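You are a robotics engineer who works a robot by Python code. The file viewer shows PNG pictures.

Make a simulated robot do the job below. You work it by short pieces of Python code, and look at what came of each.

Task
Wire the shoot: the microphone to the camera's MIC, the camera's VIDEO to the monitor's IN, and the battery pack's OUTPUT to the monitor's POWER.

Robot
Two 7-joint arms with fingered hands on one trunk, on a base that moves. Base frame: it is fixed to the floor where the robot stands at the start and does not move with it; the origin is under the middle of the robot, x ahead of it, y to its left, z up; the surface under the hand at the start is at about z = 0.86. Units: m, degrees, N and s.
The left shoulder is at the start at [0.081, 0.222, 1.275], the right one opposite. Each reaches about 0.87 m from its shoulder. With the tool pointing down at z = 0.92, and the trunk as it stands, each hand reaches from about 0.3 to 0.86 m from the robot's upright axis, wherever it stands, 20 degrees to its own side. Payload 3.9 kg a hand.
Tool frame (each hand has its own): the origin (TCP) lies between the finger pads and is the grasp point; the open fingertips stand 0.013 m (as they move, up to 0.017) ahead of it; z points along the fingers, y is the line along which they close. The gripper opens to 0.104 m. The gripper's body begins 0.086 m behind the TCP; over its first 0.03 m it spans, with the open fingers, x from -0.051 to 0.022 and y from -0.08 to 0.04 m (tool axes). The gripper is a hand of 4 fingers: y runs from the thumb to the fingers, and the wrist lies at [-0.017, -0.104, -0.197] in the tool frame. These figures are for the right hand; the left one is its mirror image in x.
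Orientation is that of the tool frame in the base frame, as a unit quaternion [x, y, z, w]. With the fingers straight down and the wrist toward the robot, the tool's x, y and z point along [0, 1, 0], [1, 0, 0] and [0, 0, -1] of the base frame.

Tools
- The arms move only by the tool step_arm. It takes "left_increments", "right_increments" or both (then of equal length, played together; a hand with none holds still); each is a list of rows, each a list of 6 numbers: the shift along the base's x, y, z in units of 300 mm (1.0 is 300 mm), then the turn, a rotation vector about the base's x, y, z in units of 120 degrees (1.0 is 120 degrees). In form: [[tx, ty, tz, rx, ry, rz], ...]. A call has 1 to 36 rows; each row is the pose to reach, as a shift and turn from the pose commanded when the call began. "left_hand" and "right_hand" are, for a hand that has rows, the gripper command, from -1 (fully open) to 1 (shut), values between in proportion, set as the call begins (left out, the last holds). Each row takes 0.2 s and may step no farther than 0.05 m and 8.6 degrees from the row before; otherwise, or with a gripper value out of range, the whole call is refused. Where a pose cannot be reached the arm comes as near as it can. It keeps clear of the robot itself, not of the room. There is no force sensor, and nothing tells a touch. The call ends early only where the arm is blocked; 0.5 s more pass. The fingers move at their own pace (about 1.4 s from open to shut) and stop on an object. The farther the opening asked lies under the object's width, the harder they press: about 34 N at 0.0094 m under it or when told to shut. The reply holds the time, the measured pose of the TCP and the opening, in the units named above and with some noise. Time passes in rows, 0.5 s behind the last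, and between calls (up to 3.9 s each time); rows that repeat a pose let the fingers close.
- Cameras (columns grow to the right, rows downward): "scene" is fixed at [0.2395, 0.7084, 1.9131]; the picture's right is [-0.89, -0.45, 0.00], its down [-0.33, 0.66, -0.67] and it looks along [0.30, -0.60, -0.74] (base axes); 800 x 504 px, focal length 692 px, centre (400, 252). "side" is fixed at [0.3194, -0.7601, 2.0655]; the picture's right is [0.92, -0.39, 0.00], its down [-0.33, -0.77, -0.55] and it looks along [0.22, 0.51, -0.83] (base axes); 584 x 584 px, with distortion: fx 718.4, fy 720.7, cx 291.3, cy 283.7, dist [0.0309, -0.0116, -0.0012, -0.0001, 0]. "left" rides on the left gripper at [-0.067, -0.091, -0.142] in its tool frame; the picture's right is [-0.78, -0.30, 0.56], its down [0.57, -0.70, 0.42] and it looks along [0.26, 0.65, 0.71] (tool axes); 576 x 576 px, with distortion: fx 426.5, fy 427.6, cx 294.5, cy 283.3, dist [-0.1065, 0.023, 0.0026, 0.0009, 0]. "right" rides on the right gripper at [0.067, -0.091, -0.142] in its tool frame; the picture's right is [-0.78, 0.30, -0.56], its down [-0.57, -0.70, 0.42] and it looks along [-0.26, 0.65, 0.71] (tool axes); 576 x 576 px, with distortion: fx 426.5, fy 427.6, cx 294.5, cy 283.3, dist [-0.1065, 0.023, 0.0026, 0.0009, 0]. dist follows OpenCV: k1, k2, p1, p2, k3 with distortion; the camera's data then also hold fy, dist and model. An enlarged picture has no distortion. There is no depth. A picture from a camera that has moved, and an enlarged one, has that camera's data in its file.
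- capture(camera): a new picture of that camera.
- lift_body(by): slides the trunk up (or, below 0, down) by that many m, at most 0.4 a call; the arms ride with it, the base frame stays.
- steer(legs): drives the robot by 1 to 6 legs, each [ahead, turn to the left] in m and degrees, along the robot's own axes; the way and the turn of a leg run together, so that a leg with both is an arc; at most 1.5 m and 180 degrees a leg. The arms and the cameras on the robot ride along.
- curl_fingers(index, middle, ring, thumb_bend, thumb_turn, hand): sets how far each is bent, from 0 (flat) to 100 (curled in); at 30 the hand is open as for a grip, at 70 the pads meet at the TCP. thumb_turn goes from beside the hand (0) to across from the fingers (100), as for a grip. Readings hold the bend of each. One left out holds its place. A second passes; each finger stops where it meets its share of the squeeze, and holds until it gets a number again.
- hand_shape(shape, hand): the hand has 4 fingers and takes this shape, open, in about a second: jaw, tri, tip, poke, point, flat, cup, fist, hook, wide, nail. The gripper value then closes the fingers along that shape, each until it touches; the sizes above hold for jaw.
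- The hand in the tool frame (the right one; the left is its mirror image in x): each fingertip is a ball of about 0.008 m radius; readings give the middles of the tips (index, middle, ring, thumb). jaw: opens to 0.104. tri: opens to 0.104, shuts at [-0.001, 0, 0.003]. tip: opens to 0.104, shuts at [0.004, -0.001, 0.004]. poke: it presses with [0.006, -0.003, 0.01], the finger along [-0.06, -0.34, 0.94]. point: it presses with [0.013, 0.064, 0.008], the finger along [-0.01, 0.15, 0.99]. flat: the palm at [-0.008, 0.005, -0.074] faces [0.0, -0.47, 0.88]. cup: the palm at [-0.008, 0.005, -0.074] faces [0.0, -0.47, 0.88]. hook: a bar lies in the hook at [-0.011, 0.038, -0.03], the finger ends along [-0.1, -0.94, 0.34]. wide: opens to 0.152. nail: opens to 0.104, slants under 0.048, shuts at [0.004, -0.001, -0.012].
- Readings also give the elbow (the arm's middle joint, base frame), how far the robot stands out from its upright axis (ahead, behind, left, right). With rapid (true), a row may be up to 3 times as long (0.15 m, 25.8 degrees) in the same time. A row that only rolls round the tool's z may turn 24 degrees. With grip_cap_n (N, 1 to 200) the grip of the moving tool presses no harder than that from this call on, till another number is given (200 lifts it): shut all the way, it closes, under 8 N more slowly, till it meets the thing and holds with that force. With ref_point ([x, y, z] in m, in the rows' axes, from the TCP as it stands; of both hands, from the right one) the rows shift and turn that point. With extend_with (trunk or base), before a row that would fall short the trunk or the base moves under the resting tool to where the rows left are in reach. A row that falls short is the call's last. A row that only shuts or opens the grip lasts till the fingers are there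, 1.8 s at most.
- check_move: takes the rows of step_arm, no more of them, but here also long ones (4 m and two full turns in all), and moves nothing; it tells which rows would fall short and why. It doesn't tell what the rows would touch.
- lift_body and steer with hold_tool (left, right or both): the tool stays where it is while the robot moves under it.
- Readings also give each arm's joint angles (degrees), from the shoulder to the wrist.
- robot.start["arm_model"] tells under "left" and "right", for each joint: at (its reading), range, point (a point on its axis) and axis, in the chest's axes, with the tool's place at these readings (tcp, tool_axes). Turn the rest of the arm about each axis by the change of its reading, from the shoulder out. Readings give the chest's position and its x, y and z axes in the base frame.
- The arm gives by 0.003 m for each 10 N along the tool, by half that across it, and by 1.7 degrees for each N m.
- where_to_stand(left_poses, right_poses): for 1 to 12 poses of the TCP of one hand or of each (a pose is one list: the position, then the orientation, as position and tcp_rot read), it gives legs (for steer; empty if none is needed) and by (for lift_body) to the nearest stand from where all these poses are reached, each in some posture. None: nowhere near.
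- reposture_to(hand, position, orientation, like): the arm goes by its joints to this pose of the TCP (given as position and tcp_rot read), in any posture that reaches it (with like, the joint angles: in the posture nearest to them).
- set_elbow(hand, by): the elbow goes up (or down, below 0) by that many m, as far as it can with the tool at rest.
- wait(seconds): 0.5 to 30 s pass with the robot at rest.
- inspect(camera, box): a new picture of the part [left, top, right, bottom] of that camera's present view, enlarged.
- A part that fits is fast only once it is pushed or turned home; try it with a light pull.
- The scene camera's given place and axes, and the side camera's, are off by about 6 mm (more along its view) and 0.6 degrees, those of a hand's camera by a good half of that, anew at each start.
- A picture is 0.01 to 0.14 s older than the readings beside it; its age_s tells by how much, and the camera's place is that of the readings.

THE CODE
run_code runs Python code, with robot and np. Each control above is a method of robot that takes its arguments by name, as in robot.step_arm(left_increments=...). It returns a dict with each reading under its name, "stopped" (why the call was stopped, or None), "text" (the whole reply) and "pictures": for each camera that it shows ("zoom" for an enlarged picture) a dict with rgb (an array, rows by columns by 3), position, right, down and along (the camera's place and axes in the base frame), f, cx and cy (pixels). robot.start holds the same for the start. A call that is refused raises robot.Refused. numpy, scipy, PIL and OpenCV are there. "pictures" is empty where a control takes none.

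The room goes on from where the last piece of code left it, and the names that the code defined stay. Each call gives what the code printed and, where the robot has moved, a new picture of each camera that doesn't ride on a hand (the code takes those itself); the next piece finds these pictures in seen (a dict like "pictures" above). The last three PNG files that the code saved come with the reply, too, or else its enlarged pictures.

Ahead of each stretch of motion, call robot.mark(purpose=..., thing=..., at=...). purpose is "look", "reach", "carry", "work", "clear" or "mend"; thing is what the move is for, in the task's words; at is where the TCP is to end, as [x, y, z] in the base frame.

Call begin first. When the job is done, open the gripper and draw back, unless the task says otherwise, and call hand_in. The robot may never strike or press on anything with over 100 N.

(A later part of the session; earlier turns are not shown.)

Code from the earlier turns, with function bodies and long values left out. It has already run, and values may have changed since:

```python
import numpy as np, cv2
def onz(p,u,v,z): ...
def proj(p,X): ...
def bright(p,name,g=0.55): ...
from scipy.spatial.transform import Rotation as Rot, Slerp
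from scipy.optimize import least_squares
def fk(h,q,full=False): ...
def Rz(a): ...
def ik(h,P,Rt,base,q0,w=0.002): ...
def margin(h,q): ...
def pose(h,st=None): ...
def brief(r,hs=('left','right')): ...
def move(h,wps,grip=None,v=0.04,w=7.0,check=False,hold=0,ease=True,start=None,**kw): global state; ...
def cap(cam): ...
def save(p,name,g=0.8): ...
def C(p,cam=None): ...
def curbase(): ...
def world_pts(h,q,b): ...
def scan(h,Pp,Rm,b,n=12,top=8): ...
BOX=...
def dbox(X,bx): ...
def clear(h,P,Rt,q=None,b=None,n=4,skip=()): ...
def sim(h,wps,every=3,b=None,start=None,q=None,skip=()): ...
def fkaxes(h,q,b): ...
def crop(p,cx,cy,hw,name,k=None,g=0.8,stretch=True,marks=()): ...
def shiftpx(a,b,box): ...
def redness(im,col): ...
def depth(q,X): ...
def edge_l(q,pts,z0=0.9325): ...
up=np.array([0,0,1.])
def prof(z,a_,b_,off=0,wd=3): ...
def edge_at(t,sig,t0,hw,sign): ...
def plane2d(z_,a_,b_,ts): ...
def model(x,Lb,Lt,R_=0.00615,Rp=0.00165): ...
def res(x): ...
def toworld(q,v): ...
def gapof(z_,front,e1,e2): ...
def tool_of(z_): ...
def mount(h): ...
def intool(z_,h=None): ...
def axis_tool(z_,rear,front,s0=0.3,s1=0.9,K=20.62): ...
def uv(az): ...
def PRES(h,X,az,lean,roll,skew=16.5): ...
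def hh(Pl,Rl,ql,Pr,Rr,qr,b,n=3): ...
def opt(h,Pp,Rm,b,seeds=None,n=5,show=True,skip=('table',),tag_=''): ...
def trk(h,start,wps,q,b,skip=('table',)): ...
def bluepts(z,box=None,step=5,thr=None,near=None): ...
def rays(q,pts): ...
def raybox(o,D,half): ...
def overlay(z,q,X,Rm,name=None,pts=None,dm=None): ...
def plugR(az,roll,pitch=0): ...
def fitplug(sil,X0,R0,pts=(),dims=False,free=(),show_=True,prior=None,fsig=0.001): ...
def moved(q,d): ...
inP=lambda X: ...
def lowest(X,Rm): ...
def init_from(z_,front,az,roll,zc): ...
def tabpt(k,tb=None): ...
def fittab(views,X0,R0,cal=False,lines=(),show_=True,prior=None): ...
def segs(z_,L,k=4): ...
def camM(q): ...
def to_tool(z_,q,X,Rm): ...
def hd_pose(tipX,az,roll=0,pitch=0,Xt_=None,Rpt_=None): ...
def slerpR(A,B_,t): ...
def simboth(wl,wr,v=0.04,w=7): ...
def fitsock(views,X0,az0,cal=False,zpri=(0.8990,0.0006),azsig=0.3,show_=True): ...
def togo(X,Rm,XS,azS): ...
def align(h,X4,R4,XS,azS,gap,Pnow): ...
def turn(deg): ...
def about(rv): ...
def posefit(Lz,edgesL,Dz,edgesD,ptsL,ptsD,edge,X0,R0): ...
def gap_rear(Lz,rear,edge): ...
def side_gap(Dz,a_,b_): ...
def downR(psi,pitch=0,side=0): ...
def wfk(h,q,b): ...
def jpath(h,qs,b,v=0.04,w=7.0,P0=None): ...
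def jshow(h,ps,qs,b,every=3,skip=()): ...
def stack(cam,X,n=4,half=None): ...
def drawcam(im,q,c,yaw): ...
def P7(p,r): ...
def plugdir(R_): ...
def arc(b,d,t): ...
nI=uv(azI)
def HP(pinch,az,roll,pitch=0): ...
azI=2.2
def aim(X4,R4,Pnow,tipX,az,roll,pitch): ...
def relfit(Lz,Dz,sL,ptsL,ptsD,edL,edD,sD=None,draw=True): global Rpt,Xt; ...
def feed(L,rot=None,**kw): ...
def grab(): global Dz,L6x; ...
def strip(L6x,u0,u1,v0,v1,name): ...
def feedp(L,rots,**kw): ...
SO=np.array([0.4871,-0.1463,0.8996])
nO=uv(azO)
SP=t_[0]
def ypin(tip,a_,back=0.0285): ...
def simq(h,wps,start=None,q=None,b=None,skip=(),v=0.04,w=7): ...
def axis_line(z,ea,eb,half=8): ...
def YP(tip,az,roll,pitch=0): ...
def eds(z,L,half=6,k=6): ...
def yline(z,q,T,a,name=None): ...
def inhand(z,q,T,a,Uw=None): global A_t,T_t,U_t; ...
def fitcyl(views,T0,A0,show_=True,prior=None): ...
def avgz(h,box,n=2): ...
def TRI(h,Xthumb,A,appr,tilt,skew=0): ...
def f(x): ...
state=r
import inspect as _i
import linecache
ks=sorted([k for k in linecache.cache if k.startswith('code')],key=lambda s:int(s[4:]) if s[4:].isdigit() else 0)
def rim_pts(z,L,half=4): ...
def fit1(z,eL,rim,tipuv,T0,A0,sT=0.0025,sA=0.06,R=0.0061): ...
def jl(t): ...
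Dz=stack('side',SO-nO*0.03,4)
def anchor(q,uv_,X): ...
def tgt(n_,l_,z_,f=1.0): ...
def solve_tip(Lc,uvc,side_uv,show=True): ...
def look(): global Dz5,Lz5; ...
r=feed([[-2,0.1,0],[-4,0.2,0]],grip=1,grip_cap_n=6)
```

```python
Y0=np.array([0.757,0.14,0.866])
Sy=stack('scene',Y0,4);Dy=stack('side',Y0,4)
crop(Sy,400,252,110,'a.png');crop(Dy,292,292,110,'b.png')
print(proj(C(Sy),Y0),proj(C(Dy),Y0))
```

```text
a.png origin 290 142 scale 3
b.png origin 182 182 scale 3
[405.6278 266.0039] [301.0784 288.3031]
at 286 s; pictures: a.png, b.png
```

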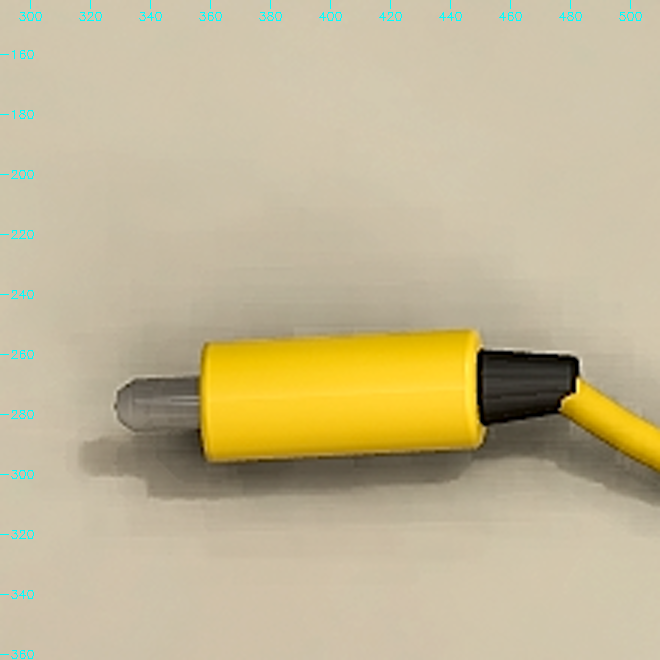

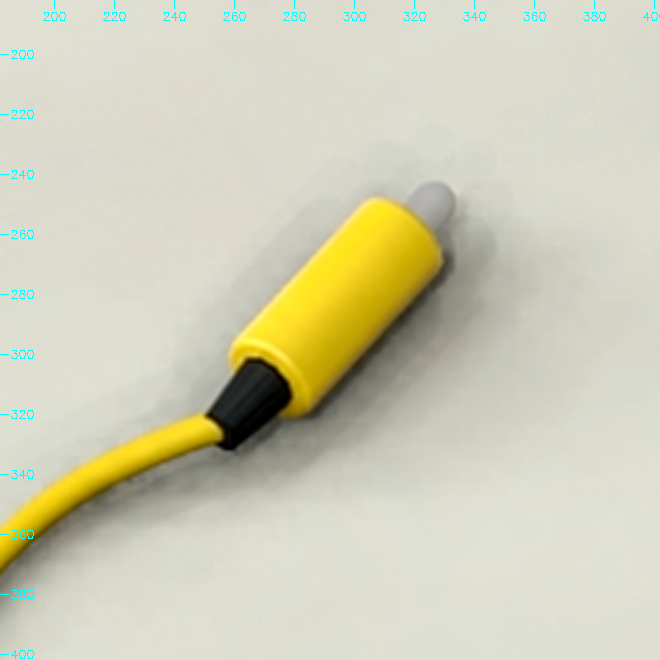

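```python
Vy=[(C(Sy),eds(Sy,[((365,255.5),(442,252)),((365,295.5),(442,292))],half=4),1.5e-4,(328,277),1,0.0006),
    (C(Dy),eds(Dy,[((264,291),(299,254)),((290,315),(324,277))],half=4),1.5e-4,(329.5,245.5),1.5,0.0006)]
Ty,ay,shy=fitcyl(Vy,np.array([0.772,0.15,0.866]),uv(30),prior=lambda T,a:np.r_[(T[2]-0.8659)/0.0004,a[2]/0.01])
azY=np.degrees(np.arctan2(ay[1],ay[0]));Ay=uv(azY);XrY=Ty-Ay*0.0383;print('rear',XrY)
b=curbase();ql=np.array(state['left_joint angles'])
for ro in(0,):
    GY=TRI('left',XrY+Ay*0.0062+[0,0,0.004],Ay,-up,3.5,5);print(np.round(GY[0],4));scan('left',*GY,b,14,5)
    opt('left',*GY,b,seeds=[np.array([65,43,-107,61,86,-84,-143.])],n=0,skip=('table',))
for hd in(-29.3,-40,-50,-60):
    for ro in(-35,-45,-55):
        bb=(b[0],b[1],hd,b[3]);opt('left',*YP(SP+nI*0.0095,azI,ro),bb,seeds=[np.array([64,5,-98,64,33,-50,-110.])],n=0,skip=(),tag_='%d %d'%(hd,ro))
```

```text
tip [0.7756 0.1544 0.866 ] az 30.3 pitch 0.3 rms 0.63 shifts [[-0.4, 0.1, -0.2], [0.4, -0.1, 0.1]] radii [6.21 6.2 ]
rear [0.7425 0.1351 0.866 ]
[0.7474 0.1385 0.8735]
    [  55   39  -67   22 -114   95  -30] m 19 elbow [0.51 0.16 1.23] wrist [0.78 0.04 1.07]
    [  57   40  -76   22 -105   94  -30] m 19 elbow [0.51 0.16 1.24] wrist [0.78 0.04 1.07]
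    [ 54   7  59  22 -63 -96 143] m 19 elbow [0.46 0.07 1.19] wrist [0.78 0.04 1.07]
    [ 52   2  71  50 104  97 -61] m 18 elbow [0.45 0.06 1.17] wrist [0.78 0.04 1.07]
    [  53   39  -56   23 -125   97  -31] m 17 elbow [0.51 0.17 1.23] wrist [0.78 0.04 1.07]
 none
-29 -35 none
-29 -45 none
-29 -55 [  77   -6 -100   49   81  -47 -156] m 16 elb [ 0.4  -0.05  1.25] [(0.009, 'hcam', 'scr'), (0.009, 'knuck', 'mon')]
-40 -35 [  77  -12  -92   26   89  -71 -169] m 3 elb [ 0.36 -0.13  1.25] [(0.009, 'hcam', 'scr'), (0.024, 'knuck', 'mon')]
-40 -45 [  77    6  -97   57   83  -58 -152] m 19 elb [ 0.44 -0.09  1.27] [(0.009, 'hcam', 'scr'), (0.014, 'knuck', 'mon')]
-40 -55 [  75   14 -100   70   72  -46 -141] m 31 elb [ 0.47 -0.06  1.27] [(0.009, 'hcam', 'scr'), (0.009, 'knuck', 'mon')]
-50 -35 [  76   16  -94   60   88  -68 -152] m 20 elb [ 0.45 -0.13  1.27] [(0.009, 'hcam', 'scr'), (0.024, 'knuck', 'mon')]
-50 -45 [  75   24  -97   75   78  -56 -142] m 30 elb [ 0.49 -0.1   1.28] [(0.009, 'hcam', 'scr'), (0.014, 'knuck', 'mon')]
-50 -55 [  70   30  -98   83   63  -47 -132] m 40 elb [ 0.51 -0.07  1.27] [(0.009, 'hcam', 'scr'), (0.009, 'knuck', 'mon')]
-60 -35 [  73   34  -95   77   85  -66 -143] m 28 elb [ 0.5  -0.14  1.29] [(0.009, 'hcam', 'scr'), (0.024, 'knuck', 'mon')]
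-60 -45 [  70   41  -95   88   73  -56 -134] m 37 elb [ 0.52 -0.11  1.29] [(0.009, 'hcam', 'scr'), (0.014, 'knuck', 'mon')]
-60 -55 [  63   46  -94   94   56  -49 -126] m 45 elb [ 0.54 -0.08  1.27] [(0.009, 'hcam', 'scr'), (0.009, 'knuck', 'mon')]
at 286 s; pictures: none, as the robot has not moved
```

```python
for seed in([65,43,-107,61,86,-84,-143],[75,50,-120,60,100,-80,-160],[60,43,-100,50,80,-90,-165],[80,45,-130,60,110,-80,-160]):
    q_,e=ik('left',*GY,b,seed,w=0.0005);print(np.round(q_),round(e,4),np.round(world_pts('left',q_,b)[3],2),np.round(wfk('left',np.array(seed,float),b)[0],3))
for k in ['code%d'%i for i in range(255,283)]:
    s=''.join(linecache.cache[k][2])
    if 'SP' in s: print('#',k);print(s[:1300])
```

```text
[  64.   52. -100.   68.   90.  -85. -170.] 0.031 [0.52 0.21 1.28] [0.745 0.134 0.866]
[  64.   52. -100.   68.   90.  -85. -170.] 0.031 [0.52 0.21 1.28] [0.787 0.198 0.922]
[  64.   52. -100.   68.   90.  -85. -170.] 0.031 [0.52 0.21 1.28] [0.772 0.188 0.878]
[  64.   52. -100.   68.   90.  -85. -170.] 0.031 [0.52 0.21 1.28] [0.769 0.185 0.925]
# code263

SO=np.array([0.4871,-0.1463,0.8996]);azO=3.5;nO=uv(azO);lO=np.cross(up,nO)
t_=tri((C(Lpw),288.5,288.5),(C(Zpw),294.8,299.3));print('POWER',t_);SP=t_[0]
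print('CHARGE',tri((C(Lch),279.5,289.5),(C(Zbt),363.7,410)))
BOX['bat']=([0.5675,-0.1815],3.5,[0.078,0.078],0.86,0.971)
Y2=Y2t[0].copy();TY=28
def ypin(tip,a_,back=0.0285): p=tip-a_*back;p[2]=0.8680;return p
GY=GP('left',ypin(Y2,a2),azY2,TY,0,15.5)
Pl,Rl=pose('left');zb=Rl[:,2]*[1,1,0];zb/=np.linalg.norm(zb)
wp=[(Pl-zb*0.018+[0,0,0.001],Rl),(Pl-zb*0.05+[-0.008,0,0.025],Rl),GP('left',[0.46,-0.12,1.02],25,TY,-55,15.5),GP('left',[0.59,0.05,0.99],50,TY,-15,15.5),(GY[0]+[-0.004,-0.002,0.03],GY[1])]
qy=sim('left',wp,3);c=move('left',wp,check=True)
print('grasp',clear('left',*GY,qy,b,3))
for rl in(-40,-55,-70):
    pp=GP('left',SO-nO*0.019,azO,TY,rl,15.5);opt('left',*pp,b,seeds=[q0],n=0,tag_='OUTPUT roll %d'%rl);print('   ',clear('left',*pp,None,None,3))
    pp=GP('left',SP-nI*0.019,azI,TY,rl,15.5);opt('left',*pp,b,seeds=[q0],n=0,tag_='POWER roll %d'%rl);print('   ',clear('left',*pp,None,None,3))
at 286 s; pictures: none, as the robot has not moved
```

```python
for hd in(-45,-55,-65,-75):
  for dz in(0,-0.08):
    bb=(b[0],b[1],hd,b[3]+dz)
    opt('left',*GY,bb,seeds=[np.array([60,65,-100,68,90,-85,-160.])],n=0,skip=('table',),tag_='pick %d %.2f'%(hd,dz))
    opt('left',*YP(SP+nI*0.0095,azI,-47),bb,seeds=[np.array([70,41,-95,88,73,-56,-134.])],n=0,skip=(),tag_='   power')
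S0=cap('scene');S0['cam']='scene';D0=cap('side');D0['cam']='side'
print('leg foot',onz(C(S0),497,361,0),onz(C(D0),197,351,0))
for z_ in(0.15,0.25,0.3): print(z_,[np.round(Rz(29.3)@(onz(C(D0),u,v,z_)-[b[0],b[1],0]),3)[:2].tolist() for u,v in((150,405),(172,415),(182,440),(175,480),(60,397))],[np.round(Rz(29.3)@(onz(C(S0),u,v,z_)-[b[0],b[1],0]),3)[:2].tolist() for u,v in((590,466),(550,478),(522,502),(640,495))])
print(robot.start['text'][robot.start['text'].find('stands out'):][:60] if 'text' in robot.start else robot.start.keys())
```

```text
pick -45 0.00 none
   power [  76   17  -98   69   79  -54 -144] m 27 elb [ 0.47 -0.09  1.27] [(0.009, 'hcam', 'scr'), (0.012, 'knuck', 'mon')]
pick -45 -0.08 none
   power [  83   25  -95   80   83  -60 -142] m 30 elb [ 0.49 -0.08  1.24] [(0.009, 'hcam', 'scr'), (0.012, 'knuck', 'mon')]
pick -55 0.00 none
   power [  72   34  -97   83   73  -54 -136] m 36 elb [ 0.51 -0.1   1.28] [(0.009, 'hcam', 'scr'), (0.012, 'knuck', 'mon')]
pick -55 -0.08 none
   power [  79   41  -95   93   78  -60 -135] m 37 elb [ 0.53 -0.09  1.25] [(0.009, 'hcam', 'scr'), (0.012, 'knuck', 'mon')]
pick -65 0.00 none
   power [  65   50  -93   95   67  -55 -130] m 41 elb [ 0.54 -0.11  1.29] [(0.009, 'hcam', 'scr'), (0.012, 'knuck', 'mon')]
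pick -65 -0.08 none
   power [  73   57  -92  104   74  -60 -130] m 39 elb [ 0.55 -0.1   1.25] [(0.009, 'hcam', 'scr'), (0.012, 'knuck', 'mon')]
pick -75 0.00 none
   power [  56   65  -88  104   63  -54 -126] m 40 elb [ 0.55 -0.12  1.29] [(0.009, 'hcam', 'scr'), (0.012, 'knuck', 'mon')]
pick -75 -0.08 none
   power [  63   73  -86  113   70  -60 -127] m 30 elb [ 0.57 -0.11  1.26] [(0.009, 'hcam', 'scr'), (0.012, 'knuck', 'mon')]
leg foot [ 0.5278 -0.5723  0.    ] [0.4684 0.3723 0.    ]
0.15 [[0.113, 0.242], [0.181, 0.219], [0.224, 0.149], [0.227, 0.035], [-0.151, 0.239]] [[0.226, -0.204], [0.262, -0.091], [0.254, 0.014], [0.094, -0.255]]
0.25 [[0.138, 0.201], [0.204, 0.178], [0.244, 0.112], [0.247, 0.005], [-0.111, 0.198]] [[0.203, -0.153], [0.236, -0.047], [0.229, 0.052], [0.078, -0.201]]
0.3 [[0.151, 0.18], [0.215, 0.158], [0.254, 0.093], [0.257, -0.011], [-0.091, 0.177]] [[0.191, -0.128], [0.223, -0.025], [0.216, 0.071], [0.07, -0.174]]
stands out: [0.658, 0.235, 0.552, 0.544]
chest position: [-0
at 286 s; pictures: none, as the robot has not moved
```

```python
for hd in(-29.3,-45,-60,-75):
    bb=(b[0],b[1],hd,b[3]);q_,e=ik('left',*GY,bb,[60,65,-100,68,90,-85,-160.],w=0.0005);print(hd,np.round(q_),round(e,4),np.round(world_pts('left',q_,bb)[3],2))
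    scan('left',*GY,bb,20,7)
print('POWER families');scan('left',*YP(SP+nI*0.0095,azI,-47),(b[0],b[1],-55,b[3]),24,10)
print(np.round(GY[1],2))
```

```text
-29.3 [  64.   52. -100.   68.   90.  -85. -170.] 0.031 [0.52 0.21 1.28]
    [  66   39 -119   22  -66   86  -30] m 19 elbow [0.52 0.15 1.25] wrist [0.78 0.04 1.07]
    [  55   39  -66   22 -116   95  -30] m 19 elbow [0.51 0.16 1.23] wrist [0.78 0.04 1.07]
    [  64   39 -109   21  -76   88  -30] m 19 elbow [0.52 0.15 1.25] wrist [0.78 0.04 1.07]
    [ 52   2  73  50 102  96 -61] m 18 elbow [0.45 0.06 1.17] wrist [0.78 0.04 1.07]
    [  49   36  -34   26 -145  101  -33] m 14 elbow [0.5  0.17 1.21] wrist [0.78 0.04 1.07]
    [  47   11   24   27  -28 -102  146] m 12 elbow [0.46 0.09 1.17] wrist [0.78 0.04 1.07]
    [  45   13   15   29  -19 -104  148] m 11 elbow [0.46 0.1  1.17] wrist [0.78 0.04 1.07]
-45 [  49.   74.  -90.   79.   90.  -82. -170.] 0.0212 [0.55 0.2  1.3 ]
    [  54   68 -100   46  -77   82  -22] m 32 elbow [0.56 0.17 1.29] wrist [0.78 0.04 1.07]
    [ 51  69 -94  46 -81  84 -22] m 31 elbow [0.55 0.17 1.28] wrist [0.78 0.04 1.07]
    [ 44  68 -80  46 -91  88 -21] m 27 elbow [0.55 0.18 1.27] wrist [0.78 0.04 1.07]
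    [ 52   7  94  46 -87 -88 128] m 26 elbow [ 0.46 -0.02  1.17] wrist [0.78 0.04 1.07]
    [  38   67  -66   46 -100   92  -22] m 23 elbow [0.54 0.19 1.26] wrist [0.78 0.04 1.07]
    [ 45   5  85  71 102  94 -74] m 20 elbow [ 0.44 -0.01  1.14] wrist [0.78 0.04 1.07]
    [  27   61  -37   47 -121  100  -24] m 15 elbow [0.52 0.2  1.22] wrist [0.78 0.04 1.07]
-60 [  15.   90.  -64.   86.   90.  -77. -170.] 0.0222 [0.56 0.17 1.32]
    [ 26  86 -79  55 -76  78 -22] m 37 elbow [0.57 0.15 1.31] wrist [0.78 0.04 1.07]
    [  45   86 -110   56  -62   71  -24] m 36 elbow [0.58 0.12 1.33] wrist [0.78 0.04 1.07]
    [ 20  85 -69  55 -80  80 -22] m 35 elbow [0.56 0.16 1.3 ] wrist [0.78 0.04 1.07]
    [ 17  85 -64  55 -83  81 -22] m 34 elbow [0.56 0.16 1.3 ] wrist [0.78 0.04 1.07]
    [  4  80 -39  54 -97  88 -22] m 27 elbow [0.55 0.18 1.27] wrist [0.78 0.04 1.07]
    [  3  79 -35  54 -99  89 -22] m 25 elbow [0.55 0.18 1.27] wrist [0.78 0.04 1.07]
    [ 58  21 122  78  80  74 -82] m 25 elbow [ 0.49 -0.1   1.2 ] wrist [0.78 0.04 1.07]
-75 [ -40.   89.  -17.   87.   90.  -71. -170.] 0.0298 [0.56 0.14 1.34]
    [  7  96 -88  59 -50  63 -32] m 51 elbow [0.58 0.07 1.34] wrist [0.78 0.04 1.07]
    [  2  96 -81  58 -52  64 -31] m 50 elbow [0.58 0.08 1.34] wrist [0.78 0.04 1.07]
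    [ -1  95 -77  58 -54  65 -30] m 50 elbow [0.58 0.08 1.34] wrist [0.78 0.04 1.07]
    [ -2  95 -76  58 -54  65 -30] m 50 elbow [0.58 0.08 1.34] wrist [0.78 0.04 1.07]
    [  15   96 -100   59  -46   62  -33] m 47 elbow [0.58 0.06 1.34] wrist [0.78 0.04 1.07]
    [-20  91 -47  56 -66  71 -28] m 44 elbow [0.57 0.11 1.33] wrist [0.78 0.04 1.07]
    [-32  82 -19  54 -84  79 -26] m 33 elbow [0.55 0.14 1.3 ] wrist [0.78 0.04 1.07]
POWER families
    [  67   32  -85   60 -100   58   18] m 54 elbow [ 0.5  -0.1   1.26] wrist [ 0.43 -0.4   1.12]
    [  60   31  -73   61 -110   64   16] m 51 elbow [ 0.5  -0.09  1.23] wrist [ 0.43 -0.4   1.12]
    [  58   30  -69   61 -113   65   15] m 49 elbow [ 0.5  -0.08  1.23] wrist [ 0.43 -0.4   1.12]
    [  58   30  -69   61 -114   65   15] m 49 elbow [ 0.5  -0.08  1.22] wrist [ 0.43 -0.4   1.12]
    [  57   30  -68   61 -114   66   15] m 49 elbow [ 0.5  -0.08  1.22] wrist [ 0.43 -0.4   1.12]
    [  55   29  -63   61 -118   68   14] m 45 elbow [ 0.49 -0.08  1.21] wrist [ 0.43 -0.4   1.12]
    [  75   34 -101   83   76  -51 -135] m 37 elbow [ 0.51 -0.11  1.3 ] wrist [ 0.43 -0.4   1.12]
    [  65   34  -88   83   67  -60 -138] m 33 elbow [ 0.51 -0.09  1.25] wrist [ 0.43 -0.4   1.12]
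    [  47   27  -63   80   49  -75 -148] m 23 elbow [ 0.48 -0.06  1.18] wrist [ 0.43 -0.4   1.12]
    [  46   26  -61   80   48  -76 -149] m 22 elbow [ 0.48 -0.06  1.17] wrist [ 0.43 -0.4   1.12]
[[-0.81 -0.58  0.05]
 [-0.58  0.82  0.03]
 [-0.06 -0.01 -1.  ]]
at 286 s; pictures: none, as the robot has not moved
```

```python
Pl,Rl=pose('left');ql=np.array(state['left_joint angles']);b=curbase()
ret1=(Pl-Rl[:,2]*0.018-nO*0.001,Rl);ret2=(Pl-Rl[:,2]*0.05-nO*0.015,Rl)
qa,e=ik('left',*ret2,b,ql);preY=(GY[0]+[0,0,0.035],GY[1]);qb,e2=ik('left',*preY,b,[62,42,-100,30,-85,90,-30]);print(np.round(qa),np.round(qb),e,e2)
from scipy.interpolate import CubicSpline
from scipy.optimize import minimize
def jpath(x,n=25):
    t=np.linspace(0,1,n)[:,None];return qa+(qb-qa)*t+np.sin(np.pi*t)*x[:7]+np.sin(2*np.pi*t)*x[7:]
def jres(x):
    Q=jpath(x,17);F=[wfk('left',q,b) for q in Q];P_=np.array([f[0] for f in F]);R_=Rot.from_matrix(np.array([f[1] for f in F]))
    out=[np.diff(P_,axis=0).ravel()/0.03,(R_[1:]*R_[:-1].inv()).as_rotvec().ravel()/np.radians(7),np.diff(Q,axis=0).ravel()/12]
    pen=[]
    for q,(p,r_) in zip(Q[1:-1],F[1:-1]):
        W=world_pts('left',q,b);S=[(p,0.03),(p+r_@[-0.067,-0.091,-0.148],0.02),(p+r_@[0,0.03,-0.08],0.03),(p+r_@[0,-0.04,-0.1],0.03)]
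        d=min(dbox(X,bx)-rr for X,rr in S for bn,bx in BOX.items() if bn!='table');pen+=[max(0,0.035-d)/0.005,max(0,0.905-p[2])/0.004,max(0,W[3][2]-1.32)/0.01,max(0,18-margin('left',q))/3]
    return np.concatenate(out+[pen])
s=least_squares(jres,np.zeros(14),x_scale=10,max_nfev=25,diff_step=None);xj=s.x
for q in jpath(xj,11):
    p,r_=wfk('left',q,b);print(np.round(q).astype(int),np.round(p,3),'z',np.round(r_[:,2],2),'elb',np.round(world_pts('left',q,b)[3],2),clear('left',p,r_,q,b,1))
```

```text
[  62.   62. -101.  136.   46.  -61. -133.] [ 66.  47. -99.  33. -85.  92. -25.] 6.040047050624725e-06 9.222039109240817e-06
[  62   62 -101  136   46  -61 -133] [ 0.444 -0.106  0.94 ] z [ 0.13 -0.69 -0.71] elb [0.52 0.26 1.3 ] [(0.038, 'thumb', 'bat')]
[  55   70  -87  131   17  -38 -117] [ 0.549 -0.197  1.07 ] z [ 0.32 -0.94 -0.14] elb [0.5 0.3 1.3] [(0.016, 'idxpip', 'bath')]
[  50   76  -78  124   -6  -17 -101] [ 0.592 -0.208  1.162] z [ 0.24 -0.95  0.19] elb [0.49 0.33 1.31] [(0.087, 'elbow', 'panel')]
[ 48  79 -75 115 -22   2 -87] [ 0.616 -0.188  1.158] z [ 0.13 -0.97  0.19] elb [0.48 0.34 1.32] [(0.081, 'elbow', 'panel')]
[ 51  79 -80 102 -29  18 -76] [ 0.651 -0.152  1.093] z [ 0.11 -0.99  0.02] elb [0.48 0.33 1.32] [(0.055, 'ringpip', 'bath')]
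[ 57  75 -90  88 -31  31 -67] [ 0.688 -0.103  1.015] z [ 0.14 -0.97 -0.2 ] elb [0.49 0.31 1.32] [(0.033, 'ringpip', 'bat')]
[  63   69 -102   73  -31   42  -59] [ 0.72  -0.052  0.956] z [ 0.15 -0.9  -0.42] elb [0.51 0.28 1.32] [(0.061, 'idxpip', 'table')]
[  68   63 -109   59  -36   53  -52] [ 0.744 -0.008  0.926] z [ 0.12 -0.78 -0.62] elb [0.52 0.25 1.32] [(0.044, 'idxpip', 'table')]
[  70   57 -111   48  -46   65  -44] [0.754 0.03  0.913] z [ 0.08 -0.59 -0.8 ] elb [0.53 0.22 1.31] [(0.043, 'thumb', 'mic')]
[  68   52 -107   40  -63   78  -35] [0.752 0.078 0.905] z [ 0.05 -0.32 -0.95] elb [0.53 0.2  1.3 ] [(0.045, 'thumb', 'mic')]
[ 66  47 -99  33 -85  92 -25] [0.747 0.139 0.908] z [ 0.05  0.03 -1.  ] elb [0.53 0.18 1.28] [(0.069, 'hcam', 'boom1')]
at 286 s; pictures: none, as the robot has not moved
```

```python
def jpath(x,n=25):
    t=np.linspace(0,1,n)[:,None];return qa+(qb-qa)*t+sum(np.sin((k+1)*np.pi*t)*x[7*k:7*k+7] for k in range(len(x)//7))
def mk(wp_,wq):
  def jres(x):
    Q=jpath(x,19);F=[wfk('left',q,b) for q in Q];P_=np.array([f[0] for f in F]);R_=Rot.from_matrix(np.array([f[1] for f in F]))
    out=[np.diff(P_,axis=0).ravel()/wp_,(R_[1:]*R_[:-1].inv()).as_rotvec().ravel()/np.radians(8),np.diff(Q,axis=0).ravel()/wq]
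    pen=[]
    for q,(p,r_) in zip(Q[1:-1],F[1:-1]):
        W=world_pts('left',q,b);S=[(p,0.03),(p+r_@[-0.067,-0.091,-0.148],0.02),(p+r_@[0,0.03,-0.08],0.03),(p+r_@[0,-0.04,-0.1],0.03)]
        d=min(dbox(X,bx)-rr for X,rr in S for bn,bx in BOX.items() if bn!='table');pen+=[max(0,0.04-d)/0.004,max(0,0.915-p[2])/0.004,max(0,W[3][2]-1.32)/0.01,max(0,12-margin('left',q))/3]
    return np.concatenate(out+[pen])
  return jres
cands=[]
for wp_,wq in((0.012,12),(0.02,10)):
    s=least_squares(mk(wp_,wq),np.r_[xj*0,np.zeros(7)],x_scale=10,max_nfev=25);cands.append(s.x)
    Q=jpath(s.x,41);F=[wfk('left',q,b) for q in Q];print('length',np.linalg.norm(np.diff([f[0] for f in F],axis=0),axis=1).sum())
    for q,(p,r_) in list(zip(Q,F))[::5]: print('  ',np.round(q).astype(int),np.round(p,3),'z',np.round(r_[:,2],2),'elb',np.round(world_pts('left',q,b)[3],2),clear('left',p,r_,q,b,1))
    wpf=[ret1,ret2]+F[3::3]+[preY]
    simq('left',wpf,v=0.04,w=8);c=move('left',wpf,check=True,v=0.04,w=8)
```

```text
length 0.44375058139130036
   [  62   62 -101  136   46  -61 -133] [ 0.444 -0.106  0.94 ] z [ 0.13 -0.69 -0.71] elb [0.52 0.26 1.3 ] [(0.038, 'thumb', 'bat')]
   [  52   75 -106  135   40  -29 -136] [ 0.421 -0.073  0.914] z [ 0.04 -0.86 -0.5 ] elb [0.48 0.33 1.31] [(0.029, 'idxpip', 'table')]
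   [  44   84 -106  128   25   -3 -127] [ 0.46  -0.043  0.918] z [ 0.14 -0.95 -0.28] elb [0.46 0.37 1.32] [(0.016, 'idxpip', 'table')]
   [  41   86 -102  113    1   18 -104] [ 0.518 -0.014  0.921] z [ 0.13 -0.97 -0.2 ] elb [0.45 0.37 1.32] [(0.016, 'idxpip', 'table')]
   [ 45  83 -98  96 -24  37 -77] [0.569 0.012 0.916] z [ 0.02 -0.95 -0.32] elb [0.46 0.36 1.32] [(0.017, 'idxpip', 'table')]
   [ 53  78 -96  81 -43  56 -55] [0.617 0.042 0.916] z [-0.08 -0.82 -0.57] elb [0.48 0.33 1.32] [(0.032, 'idxpip', 'table')]
   [ 61  71 -97  68 -58  73 -41] [0.66  0.074 0.924] z [-0.12 -0.59 -0.8 ] elb [0.51 0.29 1.32] [(0.058, 'idxpip', 'table')]
   [ 66  60 -99  52 -71  85 -32] [0.705 0.106 0.92 ] z [-0.08 -0.29 -0.95] elb [0.52 0.24 1.31] [(0.072, 'idxpip', 'table')]
   [ 66  47 -99  33 -85  92 -25] [0.747 0.139 0.908] z [ 0.05  0.03 -1.  ] elb [0.53 0.18 1.28] [(0.069, 'hcam', 'boom1')]
21 rows; end [  78   41 -145   36  -44   81  -29] elbow max z 1.39 margin 2 err 0.0001 [(0.01, 'thumb', 'bat'), (0.011, 'elbow', 'panel'), (0.016, 'idxpip', 'table'), (0.069, 'hcam', 'boom1'), (0.076, 'thumb', 'mic')]
21 rows: every row is in reach
left fingertips at the last pose, as now bent (base frame): [[0.746, 0.149, 0.905], [0.732, 0.138, 0.904], [0.72, 0.114, 0.969], [0.751, 0.127, 0.906]]
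length 1.0385682325141987
   [  62   62 -101  136   46  -61 -133] [ 0.444 -0.106  0.94 ] z [ 0.13 -0.69 -0.71] elb [0.52 0.26 1.3 ] [(0.038, 'thumb', 'bat')]
   [  66   56 -100  132   28  -39 -120] [ 0.408 -0.239  1.018] z [ 0.02 -0.95 -0.31] elb [0.53 0.22 1.3 ] [(0.068, 'idxpip', 'bat')]
   [  67   55  -98  119   13  -21 -107] [ 0.474 -0.298  1.063] z [ 0.06 -1.   -0.04] elb [0.53 0.21 1.3 ] [(0.043, 'idxpip', 'bat')]
   [ 66  59 -96  97  -2  -6 -94] [ 0.655 -0.269  1.07 ] z [ 0.23 -0.97  0.05] elb [0.52 0.23 1.31] [(0.018, 'ringk', 'bath')]
   [ 66  62 -96  77 -18  12 -80] [ 0.782 -0.192  1.066] z [ 0.29 -0.96 -0.02] elb [0.52 0.25 1.32] [(0.083, 'elbow', 'panel')]
   [ 69  60 -98  65 -37  34 -66] [ 0.774 -0.156  1.02 ] z [ 0.14 -0.95 -0.29] elb [0.53 0.23 1.32] [(0.063, 'idxpip', 'mic')]
   [  72   54 -101   59  -56   57  -52] [ 0.716 -0.11   0.952] z [-0.07 -0.75 -0.66] elb [0.53 0.2  1.32] [(0.04, 'ringpip', 'bat')]
   [  71   49 -102   49  -72   77  -38] [ 0.717 -0.009  0.912] z [-0.06 -0.39 -0.92] elb [0.53 0.18 1.3 ] [(0.055, 'hcam', 'boom2')]
   [ 66  47 -99  33 -85  92 -25] [0.747 0.139 0.908] z [ 0.05  0.03 -1.  ] elb [0.53 0.18 1.28] [(0.069, 'hcam', 'boom1')]
32 rows; end [  78   41 -145   36  -44   81  -29] elbow max z 1.41 margin 2 err 0.0000 [(-0.007, 'elbow', 'panel'), (0.01, 'knuck', 'bath'), (0.01, 'thumb', 'bat'), (0.023, 'ringpip', 'scr'), (0.04, 'hcam', 'boom1')]
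32 rows: every row is in reach
left fingertips at the last pose, as now bent (base frame): [[0.746, 0.149, 0.905], [0.732, 0.138, 0.904], [0.72, 0.114, 0.969], [0.751, 0.127, 0.906]]
at 286 s; pictures: scene, side
```

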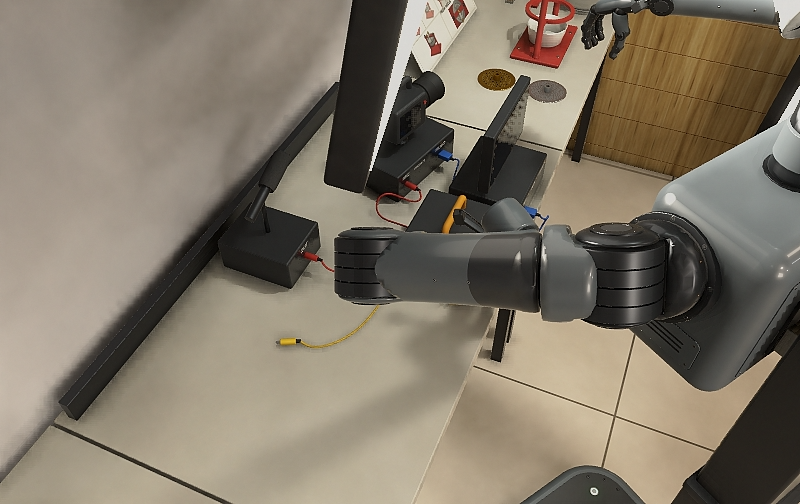

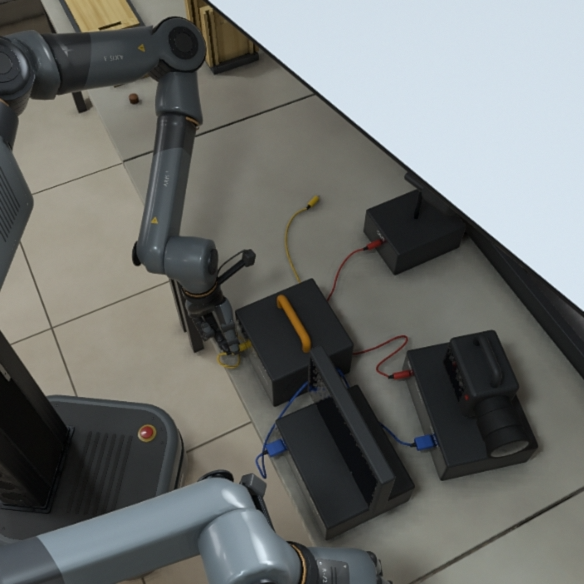

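```python
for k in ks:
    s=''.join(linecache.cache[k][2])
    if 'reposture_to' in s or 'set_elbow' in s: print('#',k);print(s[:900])
Qc=jpath(cands[0],41)
for i in(5,8,10,12):
    p,r_=wfk('left',Qc[i],b);p=p+[0,0,0.03];qv,e=ik('left',p,r_,b,Qc[i]);print(i,np.round(qv))
    for t in np.linspace(0,1,7):
        q=qv+(qb-qv)*t;p,r_=wfk('left',q,b);print('    ',np.round(p,3),'elb',np.round(world_pts('left',q,b)[3],2),clear('left',p,r_,q,b,1))
```

```text
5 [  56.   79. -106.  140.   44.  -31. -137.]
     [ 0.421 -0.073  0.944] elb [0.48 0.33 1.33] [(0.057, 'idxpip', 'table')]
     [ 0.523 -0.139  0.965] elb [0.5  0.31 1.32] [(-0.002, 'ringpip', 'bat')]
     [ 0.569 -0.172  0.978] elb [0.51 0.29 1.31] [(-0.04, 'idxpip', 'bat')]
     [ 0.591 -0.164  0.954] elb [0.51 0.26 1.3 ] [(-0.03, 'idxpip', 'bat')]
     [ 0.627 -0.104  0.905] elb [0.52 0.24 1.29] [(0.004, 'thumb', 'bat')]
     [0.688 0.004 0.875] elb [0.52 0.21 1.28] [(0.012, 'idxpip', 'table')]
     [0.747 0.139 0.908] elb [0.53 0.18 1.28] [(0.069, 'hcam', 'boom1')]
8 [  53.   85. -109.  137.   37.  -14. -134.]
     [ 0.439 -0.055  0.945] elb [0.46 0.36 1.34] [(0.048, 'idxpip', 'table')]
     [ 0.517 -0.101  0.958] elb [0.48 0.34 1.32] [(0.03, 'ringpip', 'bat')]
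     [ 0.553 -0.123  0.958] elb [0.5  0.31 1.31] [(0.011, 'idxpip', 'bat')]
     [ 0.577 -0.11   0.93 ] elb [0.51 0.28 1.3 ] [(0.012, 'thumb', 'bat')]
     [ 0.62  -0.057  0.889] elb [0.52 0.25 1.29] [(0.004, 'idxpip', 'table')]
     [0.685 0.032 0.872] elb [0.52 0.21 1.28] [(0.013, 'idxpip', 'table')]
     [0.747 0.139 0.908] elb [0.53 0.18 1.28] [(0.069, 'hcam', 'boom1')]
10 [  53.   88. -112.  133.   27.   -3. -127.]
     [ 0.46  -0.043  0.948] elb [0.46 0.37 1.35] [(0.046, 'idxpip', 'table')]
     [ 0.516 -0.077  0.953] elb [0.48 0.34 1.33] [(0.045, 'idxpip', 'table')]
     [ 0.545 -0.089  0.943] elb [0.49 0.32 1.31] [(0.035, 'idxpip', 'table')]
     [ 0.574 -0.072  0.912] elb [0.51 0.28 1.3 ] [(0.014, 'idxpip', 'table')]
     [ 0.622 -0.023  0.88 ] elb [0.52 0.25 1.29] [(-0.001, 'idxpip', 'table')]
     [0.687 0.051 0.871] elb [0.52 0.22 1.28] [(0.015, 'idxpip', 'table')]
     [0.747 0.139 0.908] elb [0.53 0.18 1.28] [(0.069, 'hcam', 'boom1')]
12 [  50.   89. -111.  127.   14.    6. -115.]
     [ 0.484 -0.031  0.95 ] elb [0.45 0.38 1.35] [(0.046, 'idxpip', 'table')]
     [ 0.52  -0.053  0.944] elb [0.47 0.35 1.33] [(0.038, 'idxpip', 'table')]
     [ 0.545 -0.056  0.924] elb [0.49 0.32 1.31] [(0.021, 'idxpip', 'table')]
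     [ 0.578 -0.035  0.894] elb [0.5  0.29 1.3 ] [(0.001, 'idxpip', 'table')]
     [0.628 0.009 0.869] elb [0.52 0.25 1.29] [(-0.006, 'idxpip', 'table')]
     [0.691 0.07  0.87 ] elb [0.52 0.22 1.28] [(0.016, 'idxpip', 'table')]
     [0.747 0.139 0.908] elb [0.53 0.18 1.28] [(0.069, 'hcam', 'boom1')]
at 286 s; pictures: none, as the robot has not moved
```

```python
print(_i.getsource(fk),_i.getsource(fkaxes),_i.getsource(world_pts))
import time;t0=time.time();[wfk('left',qa,b) for _ in range(50)];print((time.time()-t0)/50)
```

```text
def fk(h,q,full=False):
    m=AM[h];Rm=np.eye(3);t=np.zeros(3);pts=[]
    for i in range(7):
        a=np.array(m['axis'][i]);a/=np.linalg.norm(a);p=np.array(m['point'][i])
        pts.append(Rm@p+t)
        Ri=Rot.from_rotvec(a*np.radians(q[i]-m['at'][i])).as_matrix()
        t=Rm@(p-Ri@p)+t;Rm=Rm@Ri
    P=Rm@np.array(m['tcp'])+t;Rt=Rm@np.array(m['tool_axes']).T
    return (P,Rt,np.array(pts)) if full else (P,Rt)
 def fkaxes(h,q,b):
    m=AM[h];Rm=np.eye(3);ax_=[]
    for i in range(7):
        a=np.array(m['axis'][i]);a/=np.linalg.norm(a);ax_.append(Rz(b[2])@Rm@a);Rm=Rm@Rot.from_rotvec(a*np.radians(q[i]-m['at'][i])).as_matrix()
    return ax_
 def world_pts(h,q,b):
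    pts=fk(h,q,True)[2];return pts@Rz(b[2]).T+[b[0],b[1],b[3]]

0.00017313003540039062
at 286 s; pictures: none, as the robot has not moved
```

```python
def nullv(q,b):
    ax=np.array(fkaxes('left',q,b));W=world_pts('left',q,b);p=wfk('left',q,b)[0];J=np.r_[np.cross(ax,p-W).T,0.2*ax.T];v=np.linalg.svd(J)[2][-1];return v*np.sign(np.linalg.det(np.r_[J,v[None]]))
def jp2(x,n):
    t=np.linspace(0,1,n)[:,None];return qa+(qb+x[:7]-qa)*t+sum(np.sin((k+1)*np.pi*t)*x[7+7*k:14+7*k] for k in range(len(x)//7-1))
def mk2(b,wp_,ez):
  def jres(x):
    Q=jp2(x,15);F=[wfk('left',q,b) for q in Q];P_=np.array([f[0] for f in F]);R_=Rot.from_matrix(np.array([f[1] for f in F]))
    out=[np.diff(P_,axis=0).ravel()/wp_,(R_[1:]*R_[:-1].inv()).as_rotvec().ravel()/np.radians(10),np.diff(Q,axis=0).ravel()/20,(P_[-1]-preY[0])/0.001,Rot.from_matrix(F[-1][1]@preY[1].T).as_rotvec()/0.004]
    pen=[nullv((Q[i]+Q[i+1])/2,b)@(Q[i+1]-Q[i])/0.7 for i in range(len(Q)-1)]
    for q,(p,r_) in zip(Q[1:],F[1:]):
        W=world_pts('left',q,b);S=[(p,0.03),(p+r_@[-0.067,-0.091,-0.148],0.02),(p+r_@[0,0.03,-0.08],0.03),(p+r_@[0,-0.04,-0.1],0.03)]
        d=min(dbox(X,BOX[bn])-rr for X,rr in S for bn in('bat','bath','mic','boom1','boom2','scr'));pen+=[max(0,0.04-d)/0.004,max(0,0.905-(p+r_@[0,0.04,-0.036])[2])/0.003,max(0,0.905-p[2])/0.003,max(0,W[3][2]-ez)/0.005,max(0,12-margin('left',q))/2]
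    return np.concatenate(out+[pen])
  return jres
s=least_squares(mk2(b,0.018,1.33),np.r_[np.zeros(7),cands[0]],x_scale=10,max_nfev=40);x2=s.x
Q=jp2(x2,41);F=[wfk('left',q,b) for q in Q];print('cost',s.cost,'length',np.linalg.norm(np.diff([f[0] for f in F],axis=0),axis=1).sum())
for q,(p,r_) in list(zip(Q,F))[::4]: print('  ',np.round(q).astype(int),np.round(p,3),'z',np.round(r_[:,2],2),'elb',np.round(world_pts('left',q,b)[3],2),clear('left',p,r_,q,b,1))
wpf=[ret1,ret2]+F[3:-1:3]+[preY];simq('left',wpf,v=0.04,w=8)
```

```text
cost 58.1361988316951 length 0.48772510848183903
   [  62   62 -101  136   46  -61 -133] [ 0.444 -0.106  0.94 ] z [ 0.13 -0.69 -0.71] elb [0.52 0.26 1.3 ] [(0.038, 'thumb', 'bat')]
   [  44   69  -95  134   35  -35 -118] [ 0.416 -0.116  0.925] z [ 0.2  -0.84 -0.5 ] elb [0.48 0.31 1.27] [(0.045, 'thumb', 'bat')]
   [  29   75  -89  132   27  -13 -112] [ 0.413 -0.097  0.927] z [ 0.26 -0.91 -0.33] elb [0.44 0.36 1.26] [(0.057, 'idxpip', 'table')]
   [  19   82  -84  128   21    4 -119] [ 0.436 -0.058  0.932] z [ 0.25 -0.96 -0.15] elb [0.42 0.4  1.28] [(0.035, 'idxpip', 'table')]
   [  18   87  -82  120   15   17 -129] [ 0.481 -0.016  0.939] z [ 0.15 -0.99 -0.02] elb [0.41 0.41 1.3 ] [(0.027, 'idxpip', 'table')]
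   [  25   88  -85  108    7   30 -127] [0.539 0.014 0.948] z [ 0.03 -1.    0.02] elb [0.42 0.4  1.31] [(0.033, 'idxpip', 'table')]
   [  39   85  -94   93   -6   44 -110] [0.595 0.031 0.948] z [-0.06 -1.   -0.07] elb [0.45 0.37 1.32] [(0.037, 'idxpip', 'table')]
   [  55   78 -106   76  -21   57  -80] [0.64  0.052 0.929] z [-0.1  -0.93 -0.36] elb [0.48 0.33 1.32] [(0.032, 'idxpip', 'table')]
   [  68   68 -118   60  -34   69  -52] [0.682 0.093 0.909] z [-0.09 -0.66 -0.74] elb [0.51 0.27 1.33] [(0.039, 'idxpip', 'table')]
   [  74   56 -128   47  -45   77  -35] [0.719 0.129 0.904] z [-0.03 -0.29 -0.96] elb [0.53 0.21 1.32] [(0.056, 'idxpip', 'table')]
   [  76   43 -136   35  -53   83  -28] [0.747 0.138 0.909] z [ 0.05  0.03 -1.  ] elb [0.53 0.15 1.31] [(0.069, 'hcam', 'boom1')]
28 rows; end [  77   43 -138   35  -51   82  -28] elbow max z 1.33 margin 7 err 0.0000 [(0.011, 'thumb', 'bat'), (0.026, 'idxpip', 'table'), (0.068, 'elbow', 'panel'), (0.069, 'hcam', 'boom1'), (0.076, 'thumb', 'mic')]
at 286 s; pictures: none, as the robot has not moved
```

```python
Pl,Rl=pose('left')
Fw=[(np.array(p_),F[i][1]) for i,p_ in((2,[0.444,-0.107,0.934]),(6,[0.432,-0.092,0.935]),(10,[0.434,-0.072,0.935]),(13,[0.45,-0.045,0.937]),(16,[0.483,-0.016,0.942]),(20,[0.539,0.014,0.948]),(24,[0.595,0.033,0.948]),(28,[0.64,0.056,0.933]),(32,[0.682,0.093,0.918]),(36,[0.719,0.125,0.912]))]
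wpf=[(ret1[0]-nO*0.002,Rl)]+Fw+[preY]
qy=sim('left',wpf,3);simq('left',wpf,v=0.04,w=7.5);c=move('left',wpf,check=True,v=0.04,w=7.5)
```

```text
0 [  62   57 -101  128   47  -59 -135] 0.0 elb [0.52 0.24 1.29] [(0.012, 'thumb', 'bat'), (0.032, 'idxpip', 'bat'), (0.042, 'heel', 'bat')]
3 [  53   70  -97  135   43  -43 -127] 0.0 elb [0.5  0.3  1.29] [(0.032, 'thumb', 'bat'), (0.049, 'idxpip', 'table'), (0.067, 'idxpip', 'bat')]
6 [  41   77  -93  135   39  -24 -120] 0.0 elb [0.47 0.35 1.29] [(0.049, 'thumb', 'bat'), (0.05, 'idxpip', 'table'), (0.078, 'knuck', 'table')]
9 [  24   83  -87  130   31    3 -127] 0.0 elb [0.43 0.39 1.29] [(0.035, 'idxpip', 'table'), (0.052, 'knuck', 'table'), (0.083, 'ringpip', 'table')]
12 [  28   89  -92  117   18   22 -133] 0.0 elb [0.43 0.4  1.32] [(0.031, 'idxpip', 'table'), (0.039, 'knuck', 'table'), (0.058, 'ringk', 'table')]
15 [  48   85 -104   91   -4   45 -107] 0.0 elb [0.46 0.36 1.33] [(0.038, 'idxpip', 'table'), (0.052, 'knuck', 'table'), (0.069, 'ringpip', 'table')]
18 [  62   78 -115   76  -18   57  -80] 0.0 elb [0.49 0.32 1.34] [(0.038, 'idxpip', 'table'), (0.063, 'elbow', 'panel'), (0.065, 'knuck', 'table')]
21 [  72   70 -125   65  -28   65  -58] 0.0 elb [0.51 0.28 1.35] [(0.046, 'idxpip', 'table'), (0.054, 'elbow', 'panel'), (0.076, 'ringpip', 'table')]
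24 [  78   60 -133   55  -36   72  -42] 0.0 elb [0.53 0.23 1.35] [(0.054, 'elbow', 'panel'), (0.059, 'idxpip', 'table'), (0.076, 'ringpip', 'table')]
27 [  79   47 -141   42  -43   78  -32] 0.0 elb [0.53 0.17 1.33] [(0.07, 'idxpip', 'table'), (0.072, 'ringpip', 'table'), (0.074, 'elbow', 'panel')]
29 [  78   41 -144   36  -45   81  -29] 0.0 elb [0.53 0.15 1.31] [(0.069, 'hcam', 'boom1'), (0.069, 'ringpip', 'table'), (0.073, 'idxpip', 'table')]
29 rows; end [  78   41 -144   36  -45   81  -29] elbow max z 1.35 margin 2 err 0.0000 [(0.012, 'thumb', 'bat'), (0.029, 'idxpip', 'table'), (0.052, 'elbow', 'panel'), (0.069, 'hcam', 'boom1'), (0.076, 'thumb', 'mic')]
29 rows: every row is in reach
left fingertips at the last pose, as now bent (base frame): [[0.746, 0.149, 0.905], [0.732, 0.138, 0.904], [0.72, 0.114, 0.969], [0.751, 0.127, 0.906]]
at 286 s; pictures: scene, side
```

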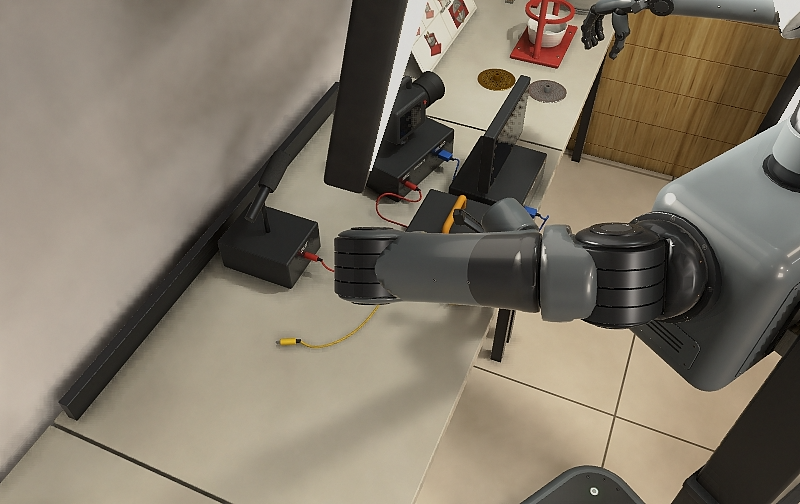

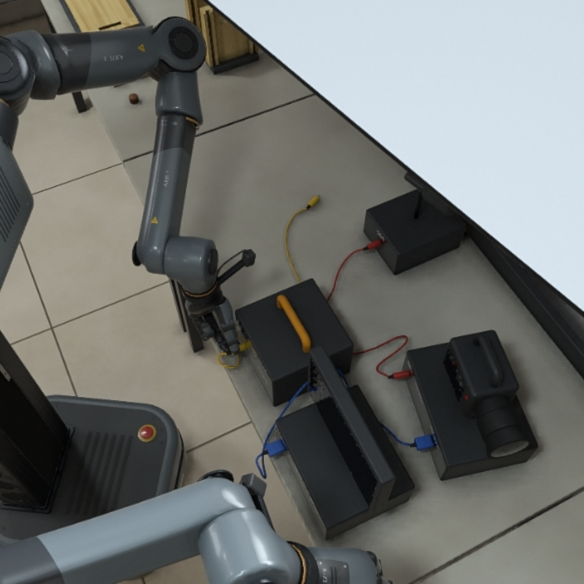

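```python
robot.mark(purpose='clear',thing='yellow power plug in the battery OUTPUT',at=[float(x) for x in ret1[0]])
r=robot.step_arm(left_increments=[[0]*6],left_hand=0.45,grip_cap_n=10);state=r;brief(r,('left',));print(r['left_fingertips'])
Dz6=stack('side',SO-nO*0.03,3);crop(Dz6,330,240,130,'a.png')
assert r['left_opening']>0.02
robot.mark(purpose='reach',thing='yellow power plug for the monitor POWER',at=[float(x) for x in GY[0]])
r=move('left',wpf,v=0.04,w=7.5);print(r['left_fingertips'])
Lf=cap('left');Lf['cam']='left';save(Lf,'b.png',0.7);Ly=stack('left',XrY+Ay*0.015,2,half=64);bright(Ly,'c.png',0.7)
```

```text
t 287.0 stopped None base [0.0598, 0.0213, -29.3] chest z 1.3413
  left [0.4625, -0.1406, 0.9055] [-0.071, 0.922, -0.378, 0.035] open 0.0298 q [61.6, 53.9, -101.0, 124.2, 47.7, -58.7, -135.6] elbow [0.5214, 0.2206, 1.2792]
[[-0.0089, 0.0233, 0.0026], [0.011, 0.0214, 0.0043], [0.0298, -0.0069, -0.0534], [-0.0006, -0.0226, 0.0028]]
a.png origin 200 110 scale 2
t 293.1 stopped None base [0.0599, 0.0213, -29.3] chest z 1.3411
  left [0.7483, 0.1392, 0.9091] [-0.3, 0.953, 0.007, 0.033] open 0.0285 q [73.3, 45.3, -124.7, 35.2, -63.3, 85.3, -26.1] elbow [0.5316, 0.1658, 1.299]
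[[-0.0085, 0.0224, 0.0046], [0.011, 0.0214, 0.0043], [0.0298, -0.0069, -0.0534], [-0.0006, -0.0226, 0.0028]]
at 293 s; pictures: scene, side, a.png, b.png, c.png
```

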